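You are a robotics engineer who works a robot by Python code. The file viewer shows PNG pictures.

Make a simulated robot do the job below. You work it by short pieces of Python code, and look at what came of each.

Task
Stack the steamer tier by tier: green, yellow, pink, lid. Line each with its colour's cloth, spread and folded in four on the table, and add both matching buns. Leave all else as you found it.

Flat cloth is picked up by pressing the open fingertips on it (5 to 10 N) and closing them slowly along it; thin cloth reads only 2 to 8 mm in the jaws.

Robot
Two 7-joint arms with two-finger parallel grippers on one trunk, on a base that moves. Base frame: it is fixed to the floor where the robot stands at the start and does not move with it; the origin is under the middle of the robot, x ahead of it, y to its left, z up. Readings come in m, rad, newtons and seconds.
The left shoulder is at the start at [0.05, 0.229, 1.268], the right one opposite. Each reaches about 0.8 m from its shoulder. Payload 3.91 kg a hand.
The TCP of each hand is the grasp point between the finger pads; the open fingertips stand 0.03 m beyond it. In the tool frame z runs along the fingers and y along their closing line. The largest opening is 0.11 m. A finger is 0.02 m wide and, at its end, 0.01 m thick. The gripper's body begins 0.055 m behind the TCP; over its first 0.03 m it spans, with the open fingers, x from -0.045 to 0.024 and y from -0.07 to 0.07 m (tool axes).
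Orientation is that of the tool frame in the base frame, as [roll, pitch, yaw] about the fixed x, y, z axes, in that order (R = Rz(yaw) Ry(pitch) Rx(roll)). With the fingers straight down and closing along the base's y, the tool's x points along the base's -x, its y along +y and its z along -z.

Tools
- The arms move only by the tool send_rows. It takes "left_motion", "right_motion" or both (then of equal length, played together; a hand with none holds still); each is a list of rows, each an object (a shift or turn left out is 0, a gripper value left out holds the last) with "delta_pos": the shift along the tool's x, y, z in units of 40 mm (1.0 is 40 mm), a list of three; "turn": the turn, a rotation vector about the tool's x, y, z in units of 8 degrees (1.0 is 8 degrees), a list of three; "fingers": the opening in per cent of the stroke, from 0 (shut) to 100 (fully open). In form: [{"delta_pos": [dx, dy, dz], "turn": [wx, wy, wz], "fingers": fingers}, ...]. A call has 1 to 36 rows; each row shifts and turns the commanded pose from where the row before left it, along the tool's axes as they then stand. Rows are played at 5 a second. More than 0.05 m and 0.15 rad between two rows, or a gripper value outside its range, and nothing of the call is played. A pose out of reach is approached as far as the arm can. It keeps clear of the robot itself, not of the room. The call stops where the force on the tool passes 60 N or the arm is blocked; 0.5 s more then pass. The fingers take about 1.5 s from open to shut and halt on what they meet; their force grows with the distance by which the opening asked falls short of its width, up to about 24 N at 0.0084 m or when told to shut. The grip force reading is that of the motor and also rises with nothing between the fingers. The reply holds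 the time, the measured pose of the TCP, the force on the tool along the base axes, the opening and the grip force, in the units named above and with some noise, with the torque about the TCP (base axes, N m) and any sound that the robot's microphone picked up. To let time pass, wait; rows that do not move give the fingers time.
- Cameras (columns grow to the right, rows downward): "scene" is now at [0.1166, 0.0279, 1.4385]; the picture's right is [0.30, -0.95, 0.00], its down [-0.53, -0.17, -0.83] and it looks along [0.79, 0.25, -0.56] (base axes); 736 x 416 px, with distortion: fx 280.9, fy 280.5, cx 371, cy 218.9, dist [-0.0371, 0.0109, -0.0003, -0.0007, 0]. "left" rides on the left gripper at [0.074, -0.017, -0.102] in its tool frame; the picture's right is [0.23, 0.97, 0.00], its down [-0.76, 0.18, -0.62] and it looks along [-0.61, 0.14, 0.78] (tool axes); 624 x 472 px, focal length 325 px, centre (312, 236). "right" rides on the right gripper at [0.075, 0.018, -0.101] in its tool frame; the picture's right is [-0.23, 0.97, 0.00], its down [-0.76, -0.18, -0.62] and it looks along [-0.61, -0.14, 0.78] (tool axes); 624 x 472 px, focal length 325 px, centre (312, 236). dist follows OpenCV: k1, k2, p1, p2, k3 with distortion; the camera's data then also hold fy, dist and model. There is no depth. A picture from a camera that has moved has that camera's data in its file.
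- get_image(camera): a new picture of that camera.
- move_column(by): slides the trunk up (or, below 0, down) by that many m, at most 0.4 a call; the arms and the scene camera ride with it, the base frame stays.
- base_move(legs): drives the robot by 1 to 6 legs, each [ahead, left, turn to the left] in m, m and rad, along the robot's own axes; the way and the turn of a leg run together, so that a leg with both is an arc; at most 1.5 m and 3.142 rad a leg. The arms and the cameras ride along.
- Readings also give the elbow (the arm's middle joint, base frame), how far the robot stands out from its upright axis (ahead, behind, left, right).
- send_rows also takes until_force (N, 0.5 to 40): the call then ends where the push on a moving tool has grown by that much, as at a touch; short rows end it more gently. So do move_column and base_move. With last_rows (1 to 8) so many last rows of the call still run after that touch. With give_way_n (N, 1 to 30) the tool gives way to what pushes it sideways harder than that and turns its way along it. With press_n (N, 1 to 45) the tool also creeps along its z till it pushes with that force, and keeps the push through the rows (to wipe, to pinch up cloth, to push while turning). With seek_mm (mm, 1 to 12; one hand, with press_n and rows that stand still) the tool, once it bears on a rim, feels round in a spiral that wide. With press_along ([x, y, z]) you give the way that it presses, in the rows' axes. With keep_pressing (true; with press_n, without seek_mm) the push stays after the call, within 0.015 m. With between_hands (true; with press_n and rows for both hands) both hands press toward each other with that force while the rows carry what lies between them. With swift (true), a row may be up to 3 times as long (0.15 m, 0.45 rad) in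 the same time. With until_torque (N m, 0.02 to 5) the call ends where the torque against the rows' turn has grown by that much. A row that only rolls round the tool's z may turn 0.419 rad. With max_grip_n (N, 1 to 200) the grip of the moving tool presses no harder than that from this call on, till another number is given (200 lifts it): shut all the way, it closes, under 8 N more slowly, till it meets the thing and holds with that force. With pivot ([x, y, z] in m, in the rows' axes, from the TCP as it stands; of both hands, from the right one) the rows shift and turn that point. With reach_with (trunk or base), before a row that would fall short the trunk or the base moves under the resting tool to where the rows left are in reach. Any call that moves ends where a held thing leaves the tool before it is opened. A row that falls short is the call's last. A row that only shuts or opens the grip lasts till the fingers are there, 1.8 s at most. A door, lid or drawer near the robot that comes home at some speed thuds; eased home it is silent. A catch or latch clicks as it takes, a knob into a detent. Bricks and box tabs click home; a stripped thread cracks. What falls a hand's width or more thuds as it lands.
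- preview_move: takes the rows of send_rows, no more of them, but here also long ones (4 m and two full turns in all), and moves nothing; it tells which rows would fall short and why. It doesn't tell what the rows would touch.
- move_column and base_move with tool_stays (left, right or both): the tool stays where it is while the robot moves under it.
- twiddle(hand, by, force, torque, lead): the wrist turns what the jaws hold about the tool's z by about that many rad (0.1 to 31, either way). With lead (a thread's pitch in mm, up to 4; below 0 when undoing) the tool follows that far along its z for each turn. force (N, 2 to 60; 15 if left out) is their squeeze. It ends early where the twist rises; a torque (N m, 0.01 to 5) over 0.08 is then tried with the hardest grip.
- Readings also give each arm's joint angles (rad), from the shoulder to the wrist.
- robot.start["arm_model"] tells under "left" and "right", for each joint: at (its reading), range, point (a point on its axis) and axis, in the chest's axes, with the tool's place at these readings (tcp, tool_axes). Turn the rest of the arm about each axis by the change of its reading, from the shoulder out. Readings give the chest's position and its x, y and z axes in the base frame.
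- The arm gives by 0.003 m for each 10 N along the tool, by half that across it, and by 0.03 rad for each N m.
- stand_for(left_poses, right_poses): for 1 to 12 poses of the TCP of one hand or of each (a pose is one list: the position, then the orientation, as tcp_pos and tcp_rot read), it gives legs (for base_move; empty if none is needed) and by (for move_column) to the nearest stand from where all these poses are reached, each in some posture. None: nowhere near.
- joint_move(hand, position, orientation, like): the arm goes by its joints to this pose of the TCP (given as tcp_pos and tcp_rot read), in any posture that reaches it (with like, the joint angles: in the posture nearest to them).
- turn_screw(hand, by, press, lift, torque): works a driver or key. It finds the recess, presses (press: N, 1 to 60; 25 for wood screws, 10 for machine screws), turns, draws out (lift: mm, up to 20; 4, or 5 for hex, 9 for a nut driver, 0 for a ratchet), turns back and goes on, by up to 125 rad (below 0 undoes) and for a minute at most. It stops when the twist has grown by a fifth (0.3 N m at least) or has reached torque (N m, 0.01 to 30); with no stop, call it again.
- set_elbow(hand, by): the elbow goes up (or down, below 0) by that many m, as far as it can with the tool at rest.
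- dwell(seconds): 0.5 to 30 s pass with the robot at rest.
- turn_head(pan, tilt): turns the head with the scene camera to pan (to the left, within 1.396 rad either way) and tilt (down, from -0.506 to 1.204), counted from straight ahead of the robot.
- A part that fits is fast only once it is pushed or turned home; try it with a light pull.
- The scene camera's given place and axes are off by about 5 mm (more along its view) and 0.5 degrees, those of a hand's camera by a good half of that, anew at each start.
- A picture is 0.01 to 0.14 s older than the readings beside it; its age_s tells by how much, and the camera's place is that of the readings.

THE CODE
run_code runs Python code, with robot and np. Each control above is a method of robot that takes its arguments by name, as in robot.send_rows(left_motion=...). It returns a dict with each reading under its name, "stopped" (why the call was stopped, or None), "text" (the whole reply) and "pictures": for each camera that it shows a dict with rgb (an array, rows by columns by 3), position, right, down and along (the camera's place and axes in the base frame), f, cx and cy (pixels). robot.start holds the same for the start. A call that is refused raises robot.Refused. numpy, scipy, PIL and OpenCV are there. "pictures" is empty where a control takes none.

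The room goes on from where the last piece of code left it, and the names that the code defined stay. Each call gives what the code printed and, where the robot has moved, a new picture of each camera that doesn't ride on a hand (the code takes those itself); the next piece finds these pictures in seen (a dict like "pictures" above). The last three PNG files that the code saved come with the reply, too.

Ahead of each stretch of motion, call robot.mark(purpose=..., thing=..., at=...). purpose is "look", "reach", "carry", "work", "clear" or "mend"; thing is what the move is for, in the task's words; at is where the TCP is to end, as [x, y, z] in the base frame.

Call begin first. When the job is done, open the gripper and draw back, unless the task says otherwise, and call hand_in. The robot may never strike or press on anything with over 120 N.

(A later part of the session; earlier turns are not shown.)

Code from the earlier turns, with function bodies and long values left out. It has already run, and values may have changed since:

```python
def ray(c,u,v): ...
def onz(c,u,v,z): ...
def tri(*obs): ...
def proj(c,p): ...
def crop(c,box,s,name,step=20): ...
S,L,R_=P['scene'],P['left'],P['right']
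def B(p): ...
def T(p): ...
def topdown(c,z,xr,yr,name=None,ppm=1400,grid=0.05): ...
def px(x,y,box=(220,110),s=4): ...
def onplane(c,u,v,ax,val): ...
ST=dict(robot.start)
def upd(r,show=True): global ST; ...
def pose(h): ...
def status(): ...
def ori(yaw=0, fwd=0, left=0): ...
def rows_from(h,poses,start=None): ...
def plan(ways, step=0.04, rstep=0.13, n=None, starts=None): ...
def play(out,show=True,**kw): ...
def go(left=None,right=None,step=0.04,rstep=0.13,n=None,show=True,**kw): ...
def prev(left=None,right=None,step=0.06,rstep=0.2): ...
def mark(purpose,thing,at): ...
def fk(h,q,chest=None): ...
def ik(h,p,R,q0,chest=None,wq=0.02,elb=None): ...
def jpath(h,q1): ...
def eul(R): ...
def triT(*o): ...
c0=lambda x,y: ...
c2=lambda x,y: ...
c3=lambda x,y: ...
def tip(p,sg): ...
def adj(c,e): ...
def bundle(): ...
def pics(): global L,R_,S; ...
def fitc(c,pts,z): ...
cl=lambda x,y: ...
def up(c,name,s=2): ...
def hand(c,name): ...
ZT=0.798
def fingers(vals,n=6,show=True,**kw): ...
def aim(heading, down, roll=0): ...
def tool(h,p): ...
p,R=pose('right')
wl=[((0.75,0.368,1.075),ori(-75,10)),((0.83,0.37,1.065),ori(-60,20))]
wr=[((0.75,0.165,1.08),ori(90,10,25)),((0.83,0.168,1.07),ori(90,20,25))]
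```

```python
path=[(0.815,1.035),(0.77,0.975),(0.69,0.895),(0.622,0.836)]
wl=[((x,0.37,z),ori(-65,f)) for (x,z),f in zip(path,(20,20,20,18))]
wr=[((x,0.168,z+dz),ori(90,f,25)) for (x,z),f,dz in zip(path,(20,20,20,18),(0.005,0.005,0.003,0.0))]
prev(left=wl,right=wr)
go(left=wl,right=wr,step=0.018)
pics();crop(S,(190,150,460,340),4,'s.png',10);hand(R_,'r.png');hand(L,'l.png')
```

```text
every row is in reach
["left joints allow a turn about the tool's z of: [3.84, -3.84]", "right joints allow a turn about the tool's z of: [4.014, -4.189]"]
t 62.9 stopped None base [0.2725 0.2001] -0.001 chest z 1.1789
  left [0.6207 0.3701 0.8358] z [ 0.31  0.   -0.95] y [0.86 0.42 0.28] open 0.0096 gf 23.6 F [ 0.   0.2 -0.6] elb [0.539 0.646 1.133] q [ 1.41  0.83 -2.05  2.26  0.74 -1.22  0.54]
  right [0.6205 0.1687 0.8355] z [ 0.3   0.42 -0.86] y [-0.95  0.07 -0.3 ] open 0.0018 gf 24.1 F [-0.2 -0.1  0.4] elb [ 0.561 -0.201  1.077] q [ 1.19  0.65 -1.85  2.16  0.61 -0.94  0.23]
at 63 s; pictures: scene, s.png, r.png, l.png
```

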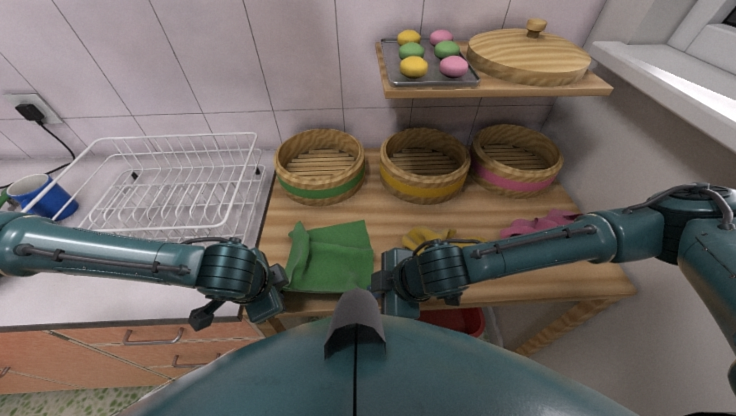

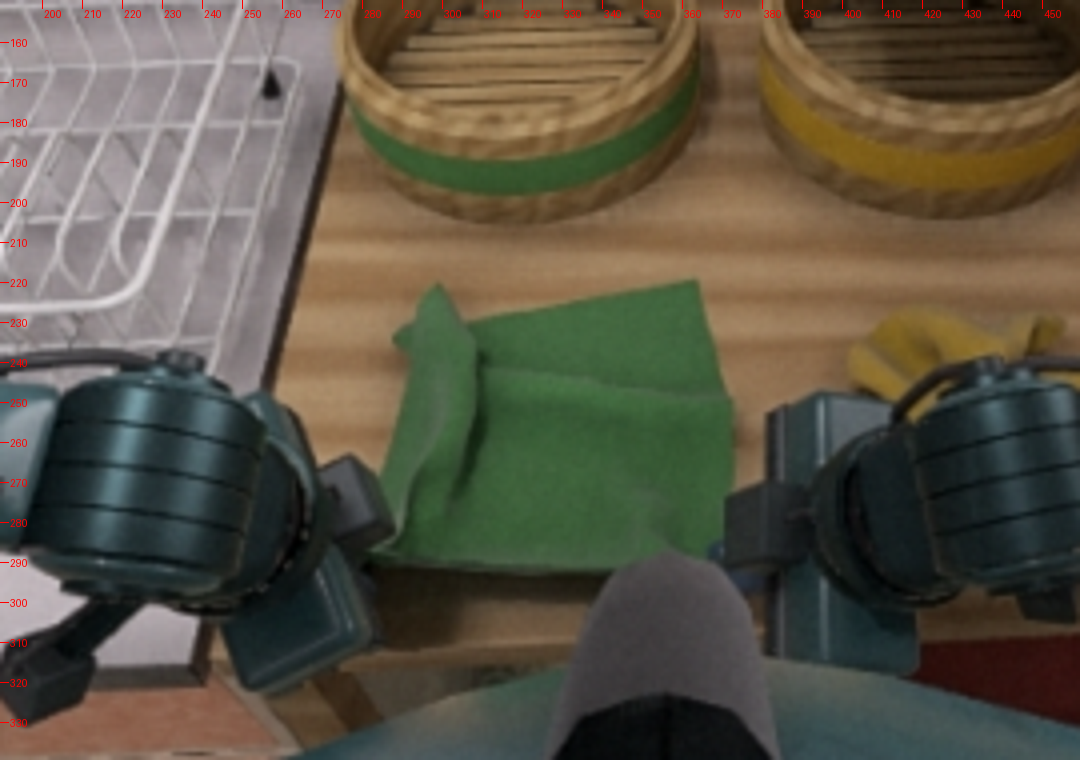

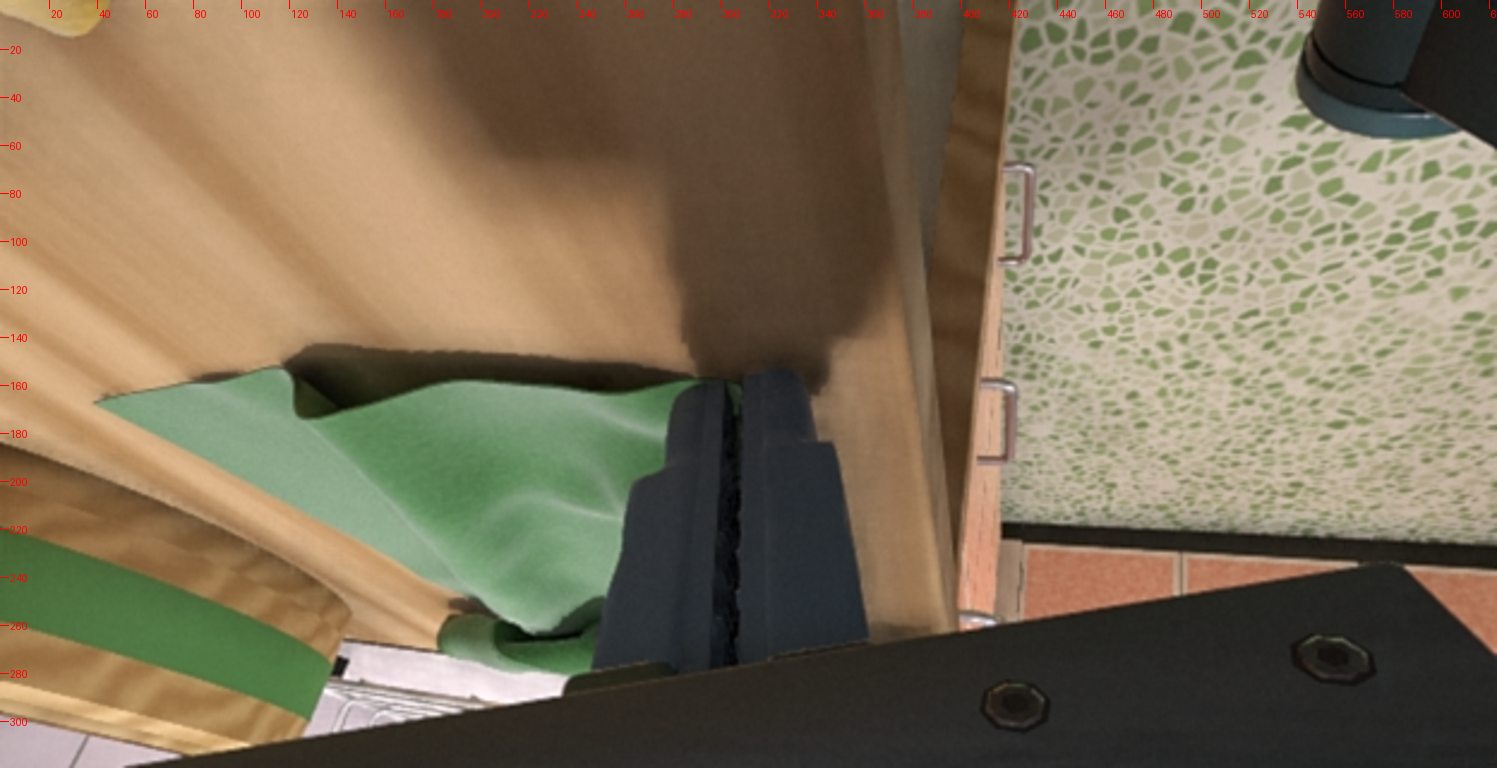

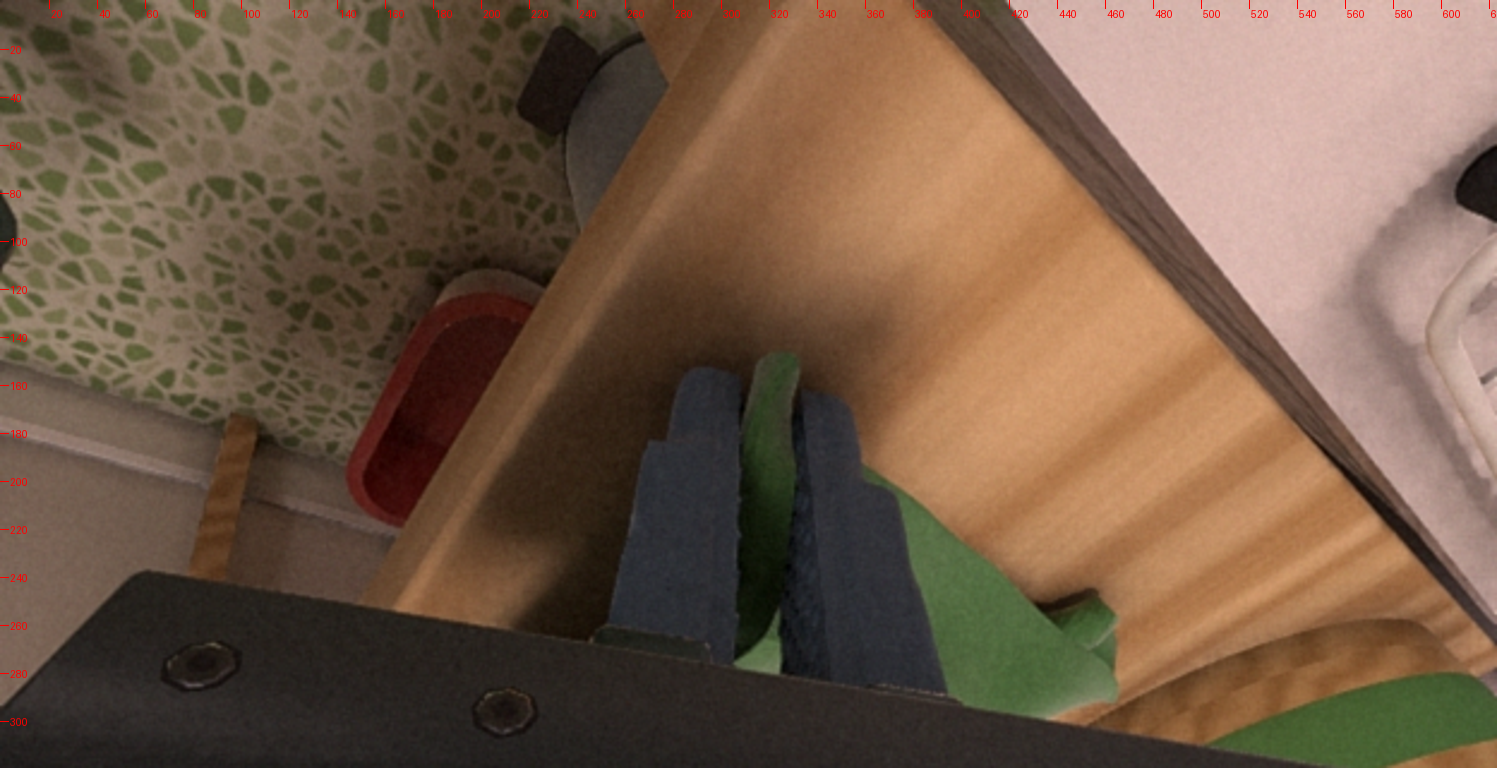

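```python
mark('clear','green cloth',[0.70,0.37,0.95])
fingers({'left':0.04},3,show=False)
go(left=[((0.612,0.385,0.885),ori(-60,10),0.07),((0.70,0.37,0.96),ori(-30,0),0.10)],step=0.025)
pics();crop(S,(190,150,460,340),4,'s.png',10);hand(L,'l.png');topdown(L,ZT,(0.58,0.9),(0.1,0.46),'l2.png',ppm=2800,grid=0.02)
```

```text
['left_mean force: [0.09, 0.28, -0.01]', 'right_mean force: [-0.09, -0.03, 0.47]']
["left joints allow a turn about the tool's z of: [3.491, -2.269]"]
t 66.5 stopped None base [0.2725 0.2   ] -0.001 chest z 1.1796
  left [0.7001 0.3695 0.9602] z [-0. -0. -1.] y [ 0.5   0.87 -0.  ] open 0.1001 gf 0.1 F [-0.1  0.  -0.3] elb [0.557 0.631 1.193] q [ 1.65  0.77 -1.76  1.92  1.57 -1.43  0.61]
  right [0.6207 0.1687 0.8357] z [ 0.3   0.42 -0.86] y [-0.95  0.07 -0.3 ] open 0.0018 gf 24.1 F [0.1 0.1 0.3] elb [ 0.561 -0.201  1.078] q [ 1.19  0.65 -1.85  2.16  0.61 -0.94  0.23]
at 66 s; pictures: scene, s.png, l.png, l2.png
```

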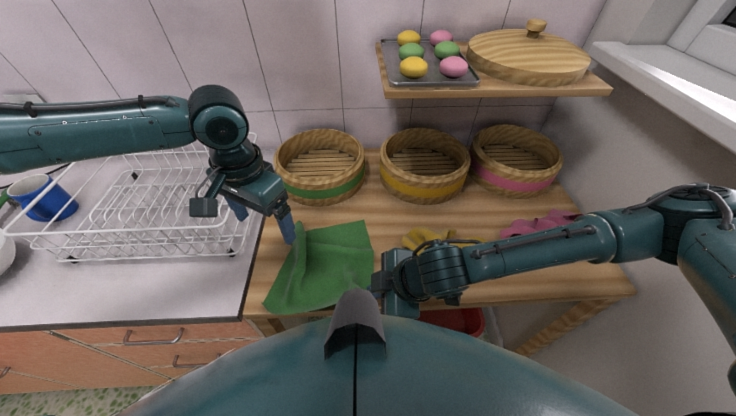

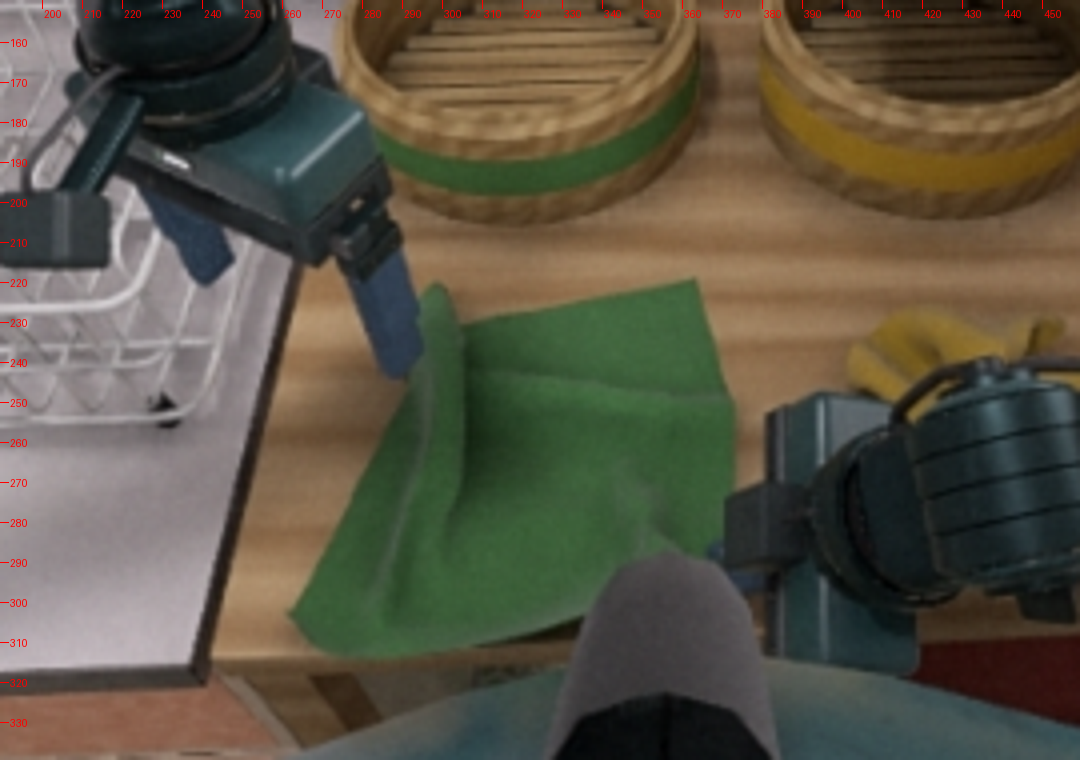

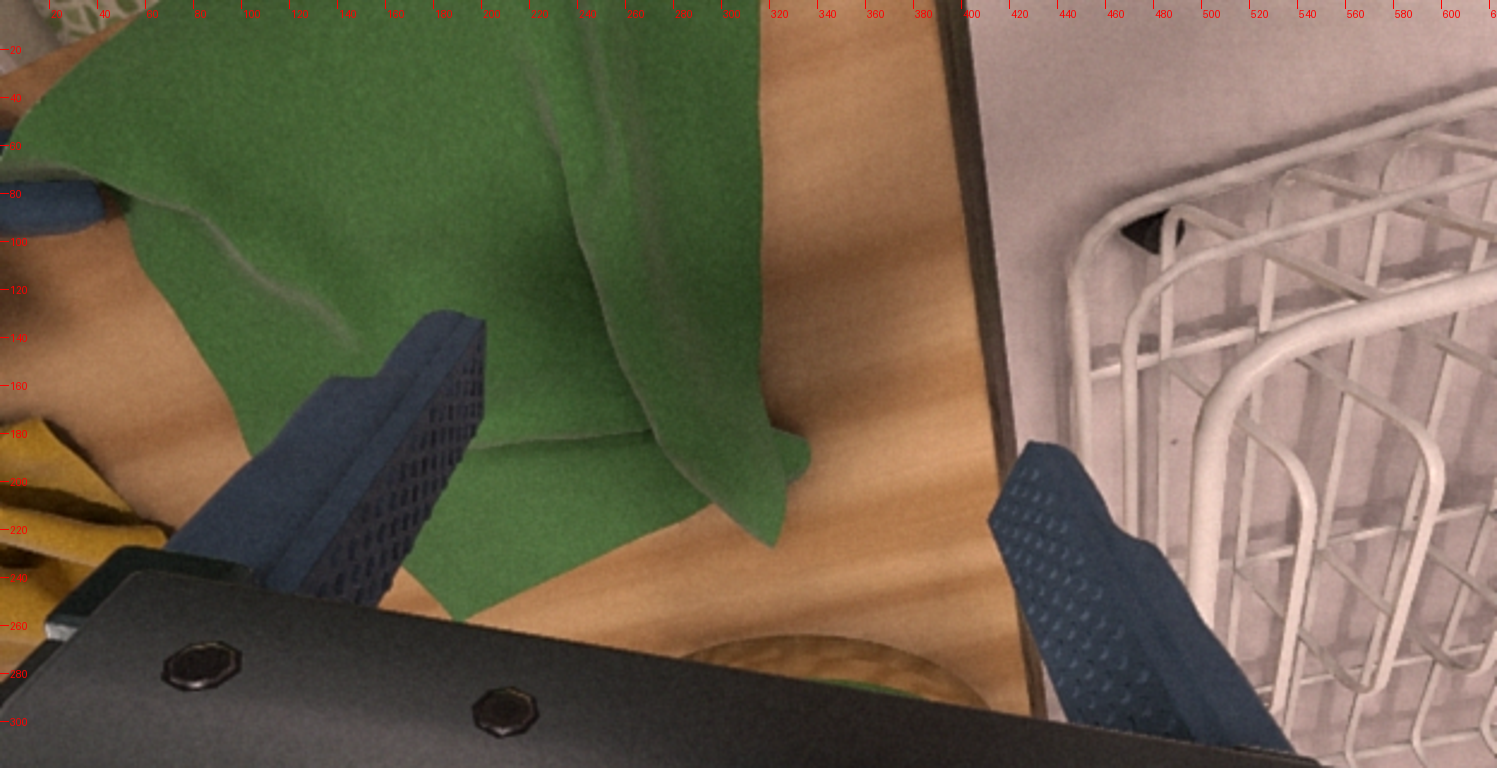

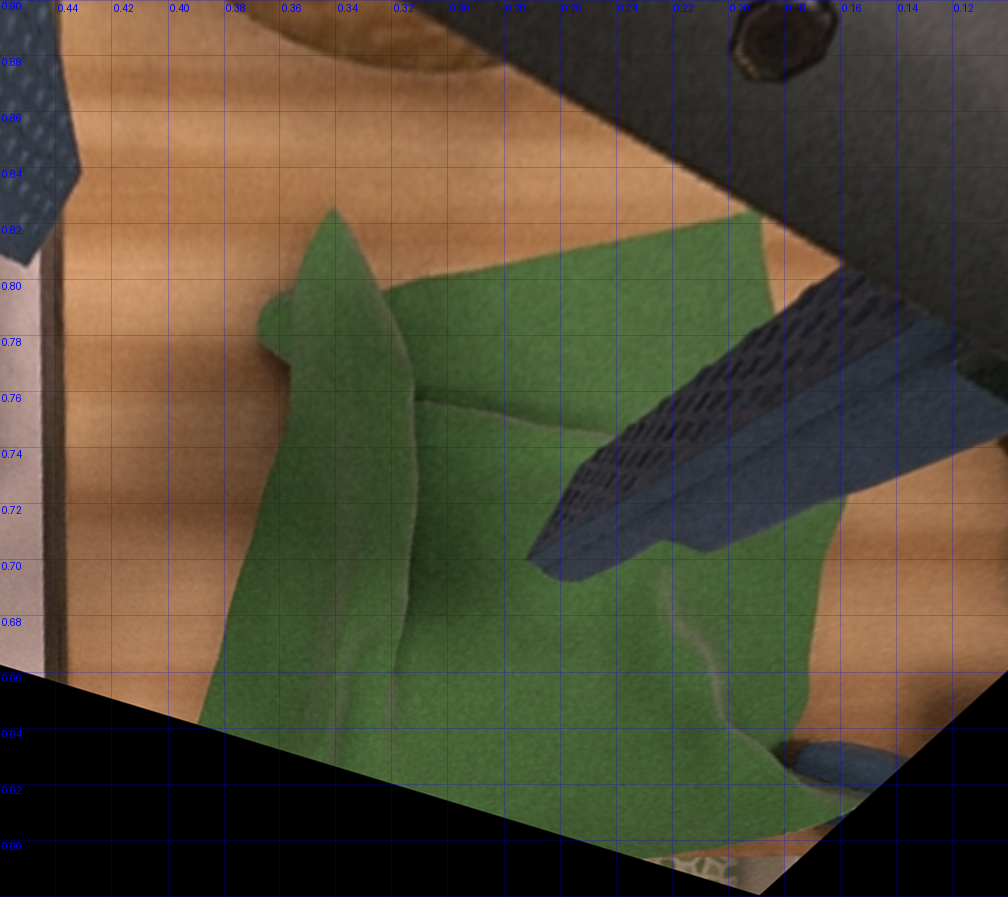

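```python
print('FLc',triT((L,322,228),(S,299,220)))
print('FRc',triT((L,191,259),(S,363,219.5)),T(onz(S,363,219.5,ZT)),T(onz(L,191,259,ZT)))
print('NL',T(onz(S,262,303,ZT)),T(onz(S,272,312,ZT)))
print('bump',triT((L,337,188),(S,288,234)))
for lp in [(285,197),(260,157)]:
  for sp in [(304,228),(305,240),(305,255),(305,268)]: print(lp,sp,triT((L,*lp),(S,*sp)))
hand(R_,'r.png')
```

```text
FLc (array([0.8132, 0.3446, 0.8171]), [0.0008, 0.0008])
FRc (array([0.8234, 0.1917, 0.7997]), [0.0005, 0.0005]) [0.8243 0.1917 0.798 ] [0.8253 0.1901 0.798 ]
NL [0.6166 0.3996 0.798 ] [0.5971 0.3765 0.798 ]
bump (array([0.7799, 0.3683, 0.8076]), [0.0006, 0.0006])
(285, 197) (304, 228) (array([0.7633, 0.3256, 0.8393]), [0.0065, 0.0065])
(285, 197) (305, 240) (array([0.7641, 0.3243, 0.8137]), [0.0062, 0.0062])
(285, 197) (305, 255) (array([0.7536, 0.3244, 0.7982]), [0.023, 0.023])
(285, 197) (305, 268) (array([0.737 , 0.3244, 0.7975]), [0.0376, 0.0376])
(260, 157) (304, 228) (array([0.7196, 0.3218, 0.8778]), [0.0188, 0.0188])
(260, 157) (305, 240) (array([0.7231, 0.3199, 0.8467]), [0.0084, 0.0084])
(260, 157) (305, 255) (array([0.7216, 0.3189, 0.8155]), [0.0061, 0.0061])
(260, 157) (305, 268) (array([0.7161, 0.3183, 0.795 ]), [0.0194, 0.0194])
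at 66 s; pictures: r.png
```

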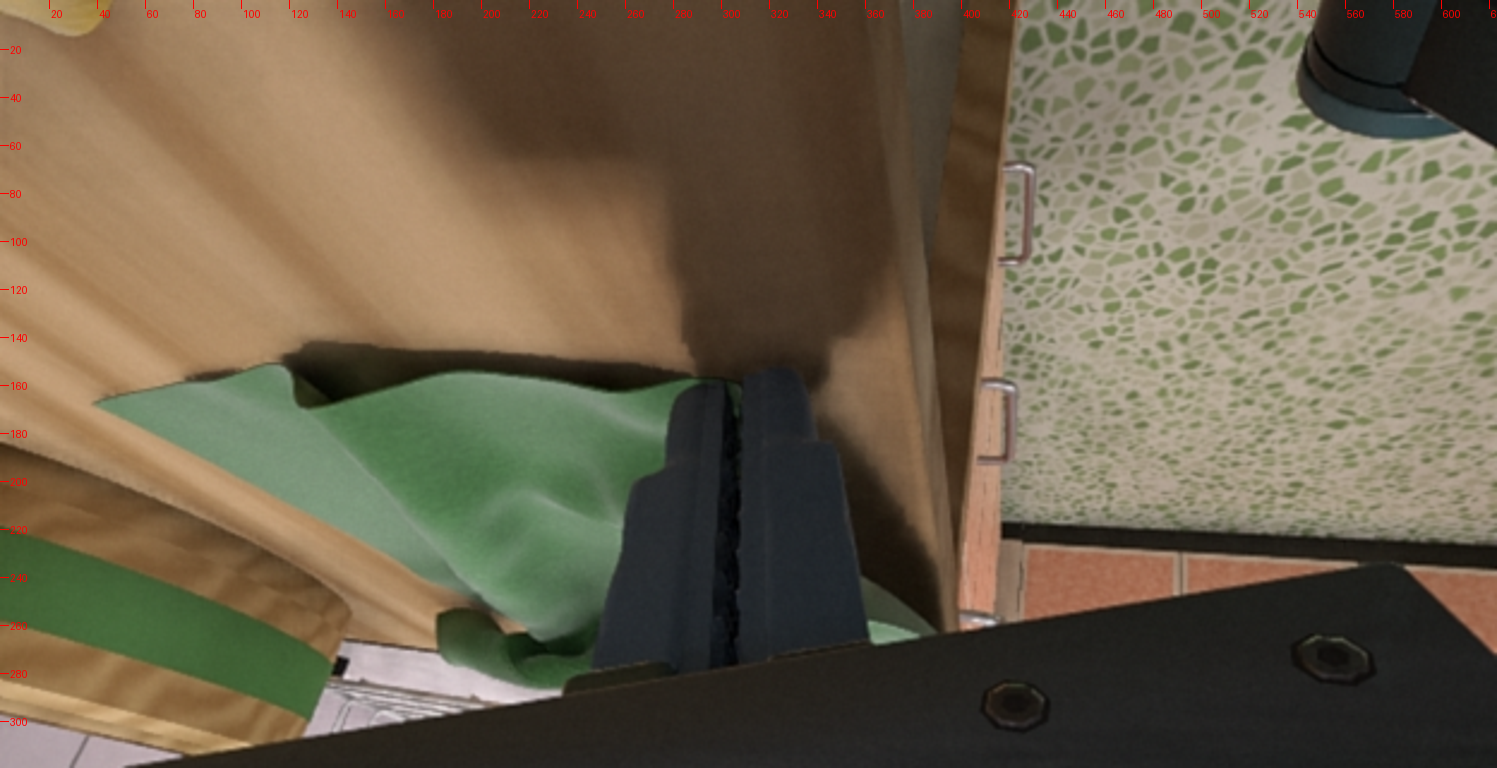

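```python
mark('reach','green cloth',[0.80,0.344,0.834])
fingers({'right':0.03},2,show=False)
wl=[((0.75,0.355,0.93),ori(-10,5),0.06),((0.79,0.346,0.885),ori(0,10),0.042),((0.797,0.344,0.834),ori(0,10),0.042)]
wr=[((0.615,0.14,0.88),ori(90,15,20),0.03),((0.74,0.17,0.90),ori(90,12,8),0.0),((0.803,0.198,0.865),ori(90,10,0),0.0)]
prev(left=wl,right=wr)
go(left=wl,right=wr,step=0.025)
pics();crop(S,(190,150,460,340),4,'s.png',10);hand(L,'l.png');hand(R_,'r.png')
```

```text
['left_mean force: [-0.08, 0.02, -0.07]', 'right_mean force: [0.29, -0.03, 0.51]']
every row is in reach
["left joints allow a turn about the tool's z of: [4.014, -1.92]", "right joints allow a turn about the tool's z of: [3.491, -2.618]"]
t 70.5 stopped None base [0.2725 0.2   ] -0.001 chest z 1.1785
  left [0.7974 0.3443 0.8339] z [ 0.17 -0.   -0.99] y [-0.  1. -0.] open 0.0417 gf 0.0 F [-0.2  0.   0.1] elb [0.595 0.567 1.13 ] q [ 1.41  0.52 -1.85  1.48  1.3  -1.12  1.05]
  right [0.8027 0.1976 0.864 ] z [ 0.17 -0.   -0.99] y [-0.99 -0.   -0.17] open 0.0 gf 18.6 F [ 0.1 -0.1 -0.3] elb [ 0.629 -0.055  1.13 ] q [ 1.42  0.15 -1.78  1.25  1.34 -1.24 -0.4 ]
at 70 s; pictures: scene, s.png, l.png, r.png
```

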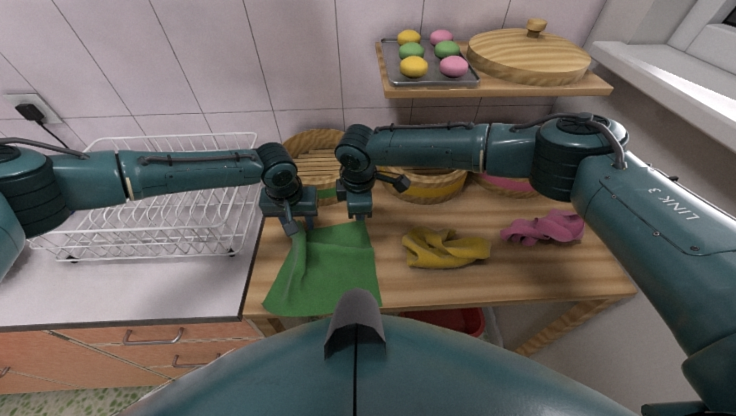

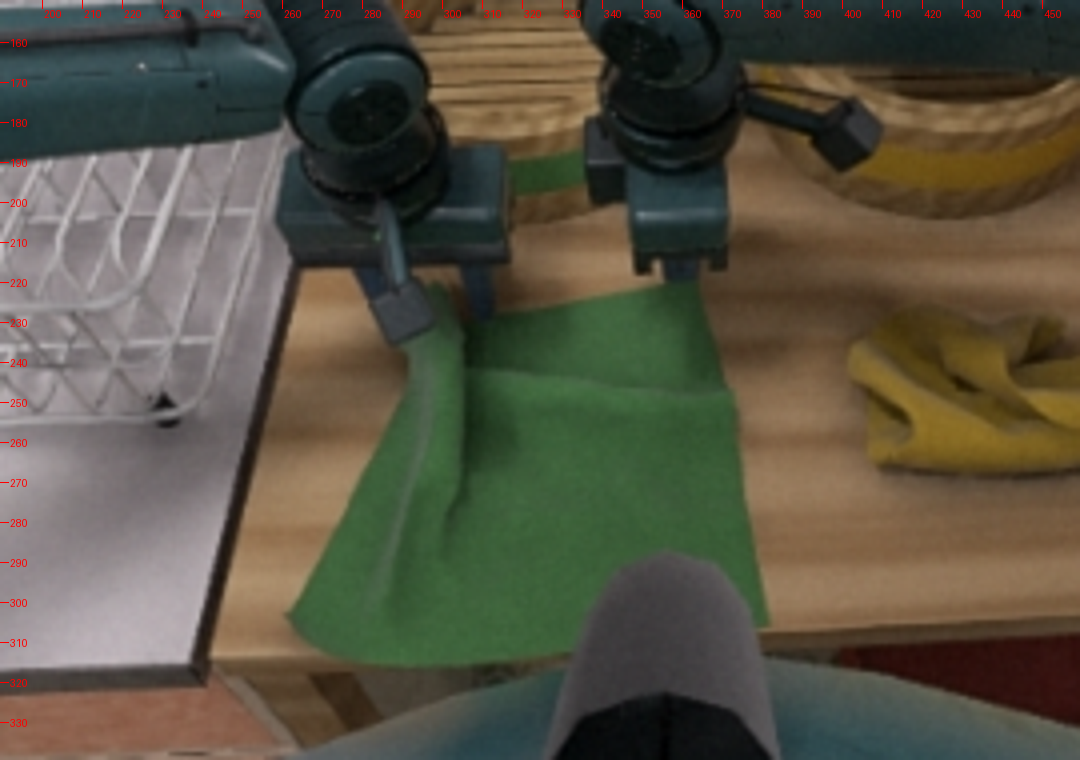

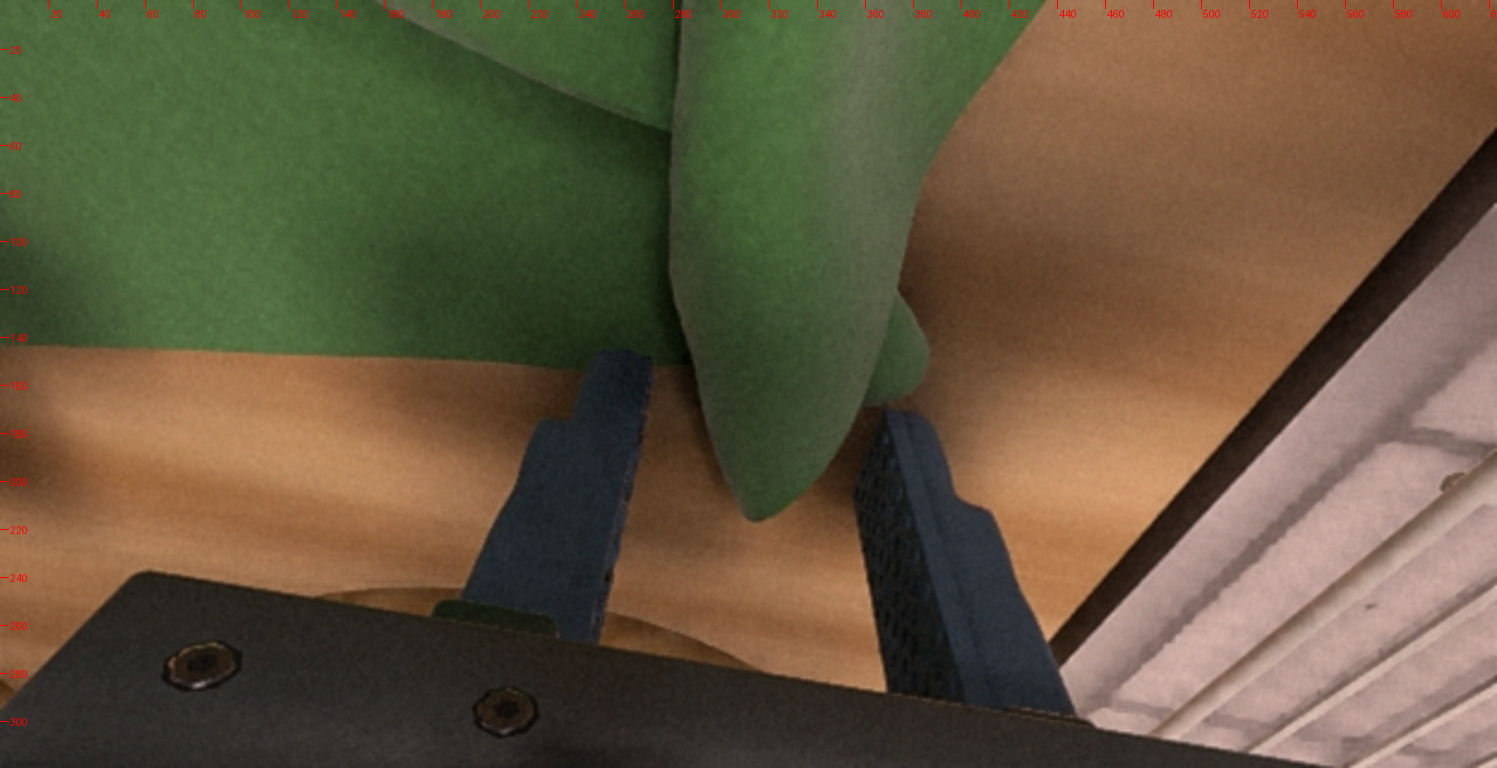

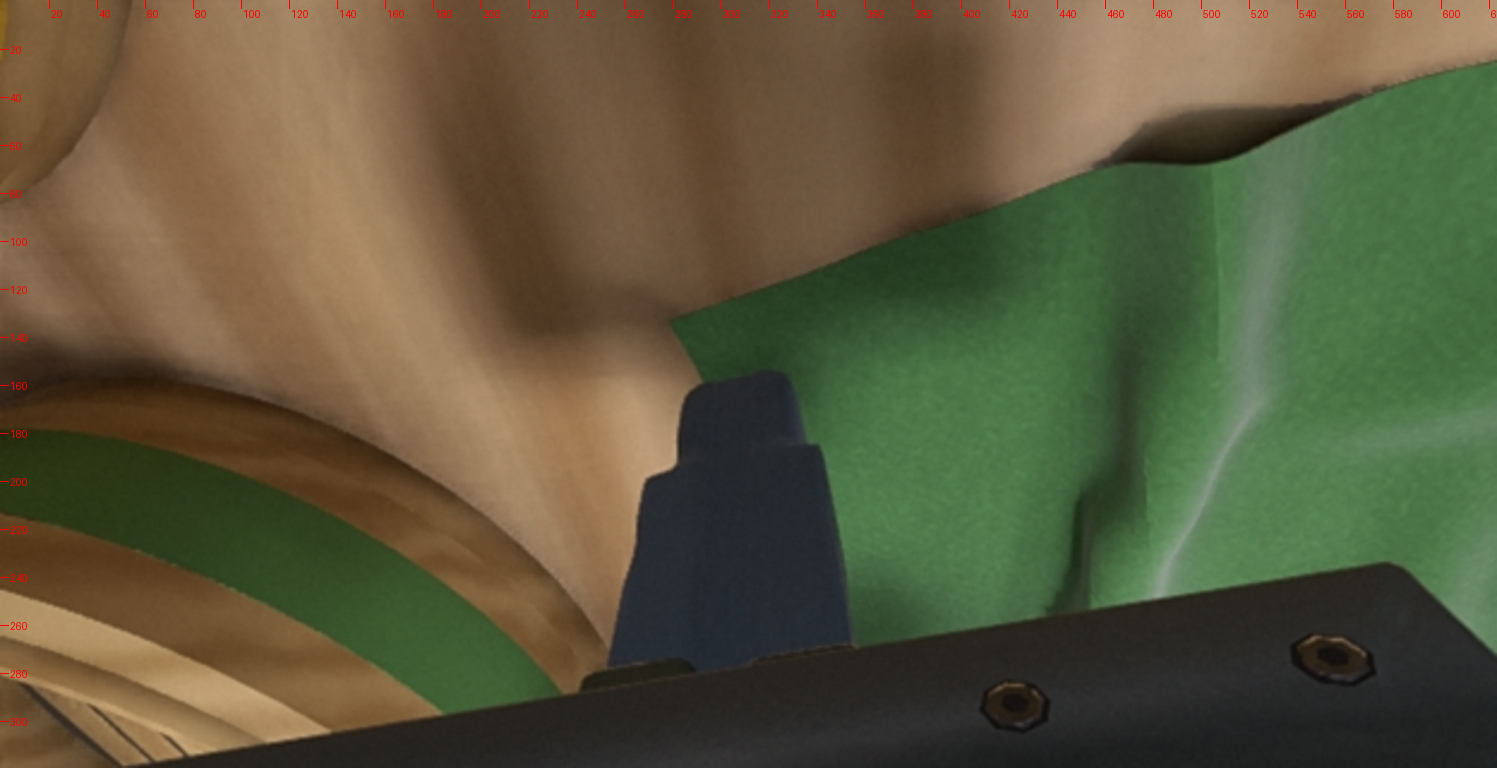

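```python
mark('work','green cloth',[0.805,0.203,0.829])
r=go(right=[((0.804,0.203,0.838),None)],left=[(None,None,0.0)],step=0.012,show=False)
r=go(right=[((0.804,0.203,0.822),None)],step=0.004,until_force=3)
pics();hand(L,'l.png');hand(R_,'r.png')
```

```text
["left joints allow a turn about the tool's z of: [4.014, -1.92]", "right joints allow a turn about the tool's z of: [3.491, -2.618]"]
["right joints allow a turn about the tool's z of: [3.491, -2.618]", "stopped in row 4 (right hand): the force on the tool changed by as much as was asked; the commanded pose now lies on the row's line, as far along as the tool got"]
t 72.9 stopped stopped in row 4 (right hand): the force on the tool changed by as much as was asked; the commanded pose now lies on the row's line, as far along as the tool got base [0.2725 0.2   ] -0.001 chest z 1.1784
  left [0.7974 0.3442 0.8337] z [ 0.17 -0.   -0.99] y [-0.  1. -0.] open 0.0019 gf 23.8 F [-0.1  0.2  0.1] elb [0.595 0.568 1.129] q [ 1.41  0.52 -1.85  1.48  1.3  -1.12  1.05]
  right [0.8042 0.2032 0.8326] z [ 0.17 -0.   -0.99] y [-0.99 -0.   -0.17] open 0.0 gf 18.7 F [-0.3 -0.2  1. ] elb [ 0.626 -0.042  1.114] q [ 1.38  0.11 -1.81  1.17  1.32 -1.19 -0.41]
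at 73 s; pictures: scene, l.png, r.png
```

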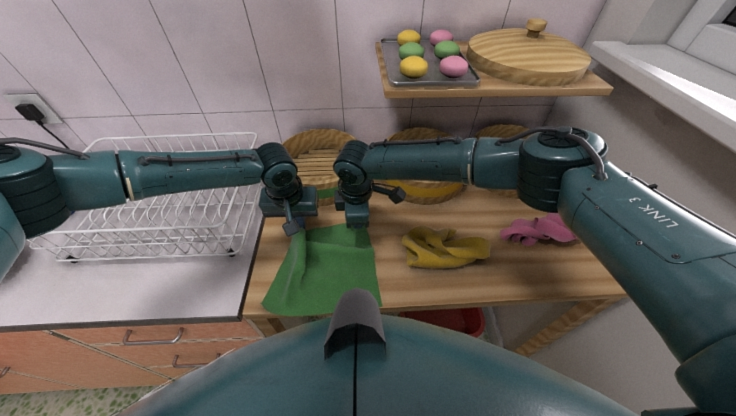

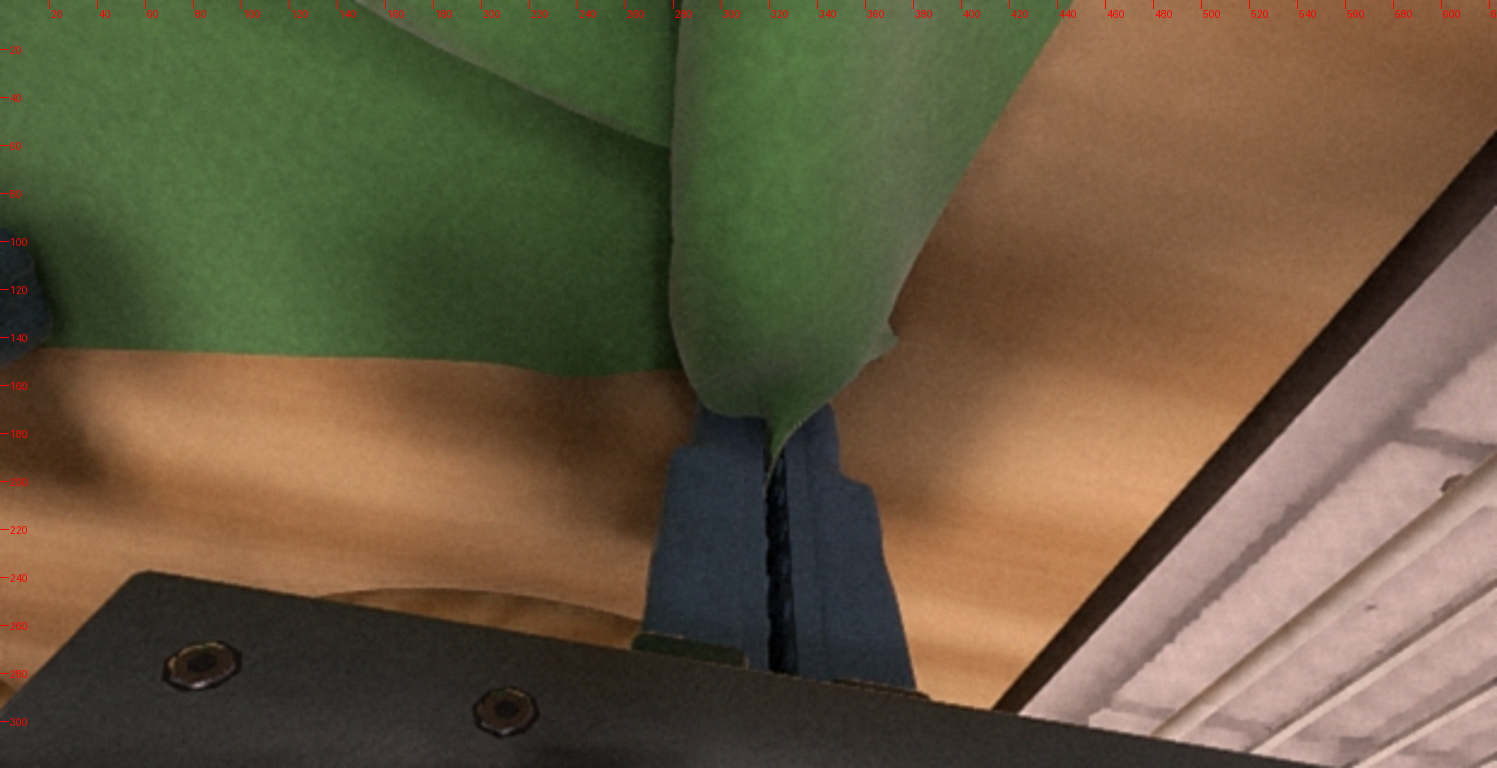

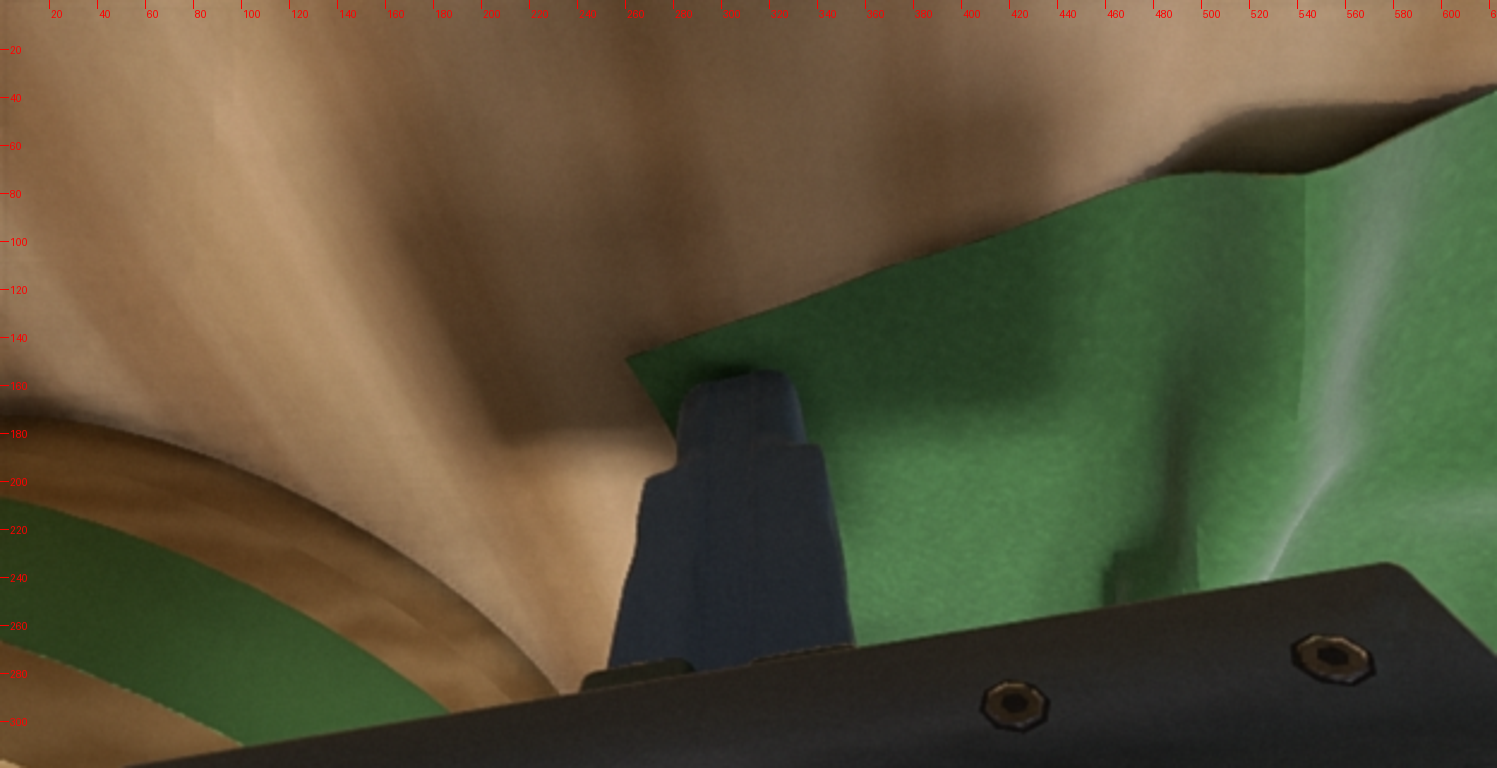

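```python
mark('work','green cloth',[0.848,0.372,0.85])
go(left=[((0.825,0.362,0.85),None),((0.848,0.373,0.85),ori(0,14))],right=[((0.822,0.18,0.8316),None),((0.838,0.156,0.8316),None)],step=0.008)
pics();crop(S,(190,150,460,340),4,'s.png',10);hand(L,'l.png');hand(R_,'r.png')
```

```text
["left joints allow a turn about the tool's z of: [3.84, -2.094]", "right joints allow a turn about the tool's z of: [3.665, -2.443]"]
t 75.3 stopped None base [0.2725 0.2   ] -0.001 chest z 1.1785
  left [0.8475 0.3722 0.85  ] z [ 0.25 -0.   -0.97] y [ 0.  1. -0.] open 0.0019 gf 23.8 F [-0.1 -2.   0. ] elb [0.595 0.569 1.133] q [ 1.42  0.53 -1.8   1.34  1.31 -1.08  0.91]
  right [0.8381 0.1562 0.8329] z [ 0.17  0.   -0.99] y [-0.99 -0.   -0.17] open 0.0 gf 19.1 F [-0.6  1.9  2.4] elb [ 0.624 -0.065  1.112] q [ 1.37  0.18 -1.78  1.1   1.35 -1.17 -0.57]
at 75 s; pictures: scene, s.png, l.png, r.png
```

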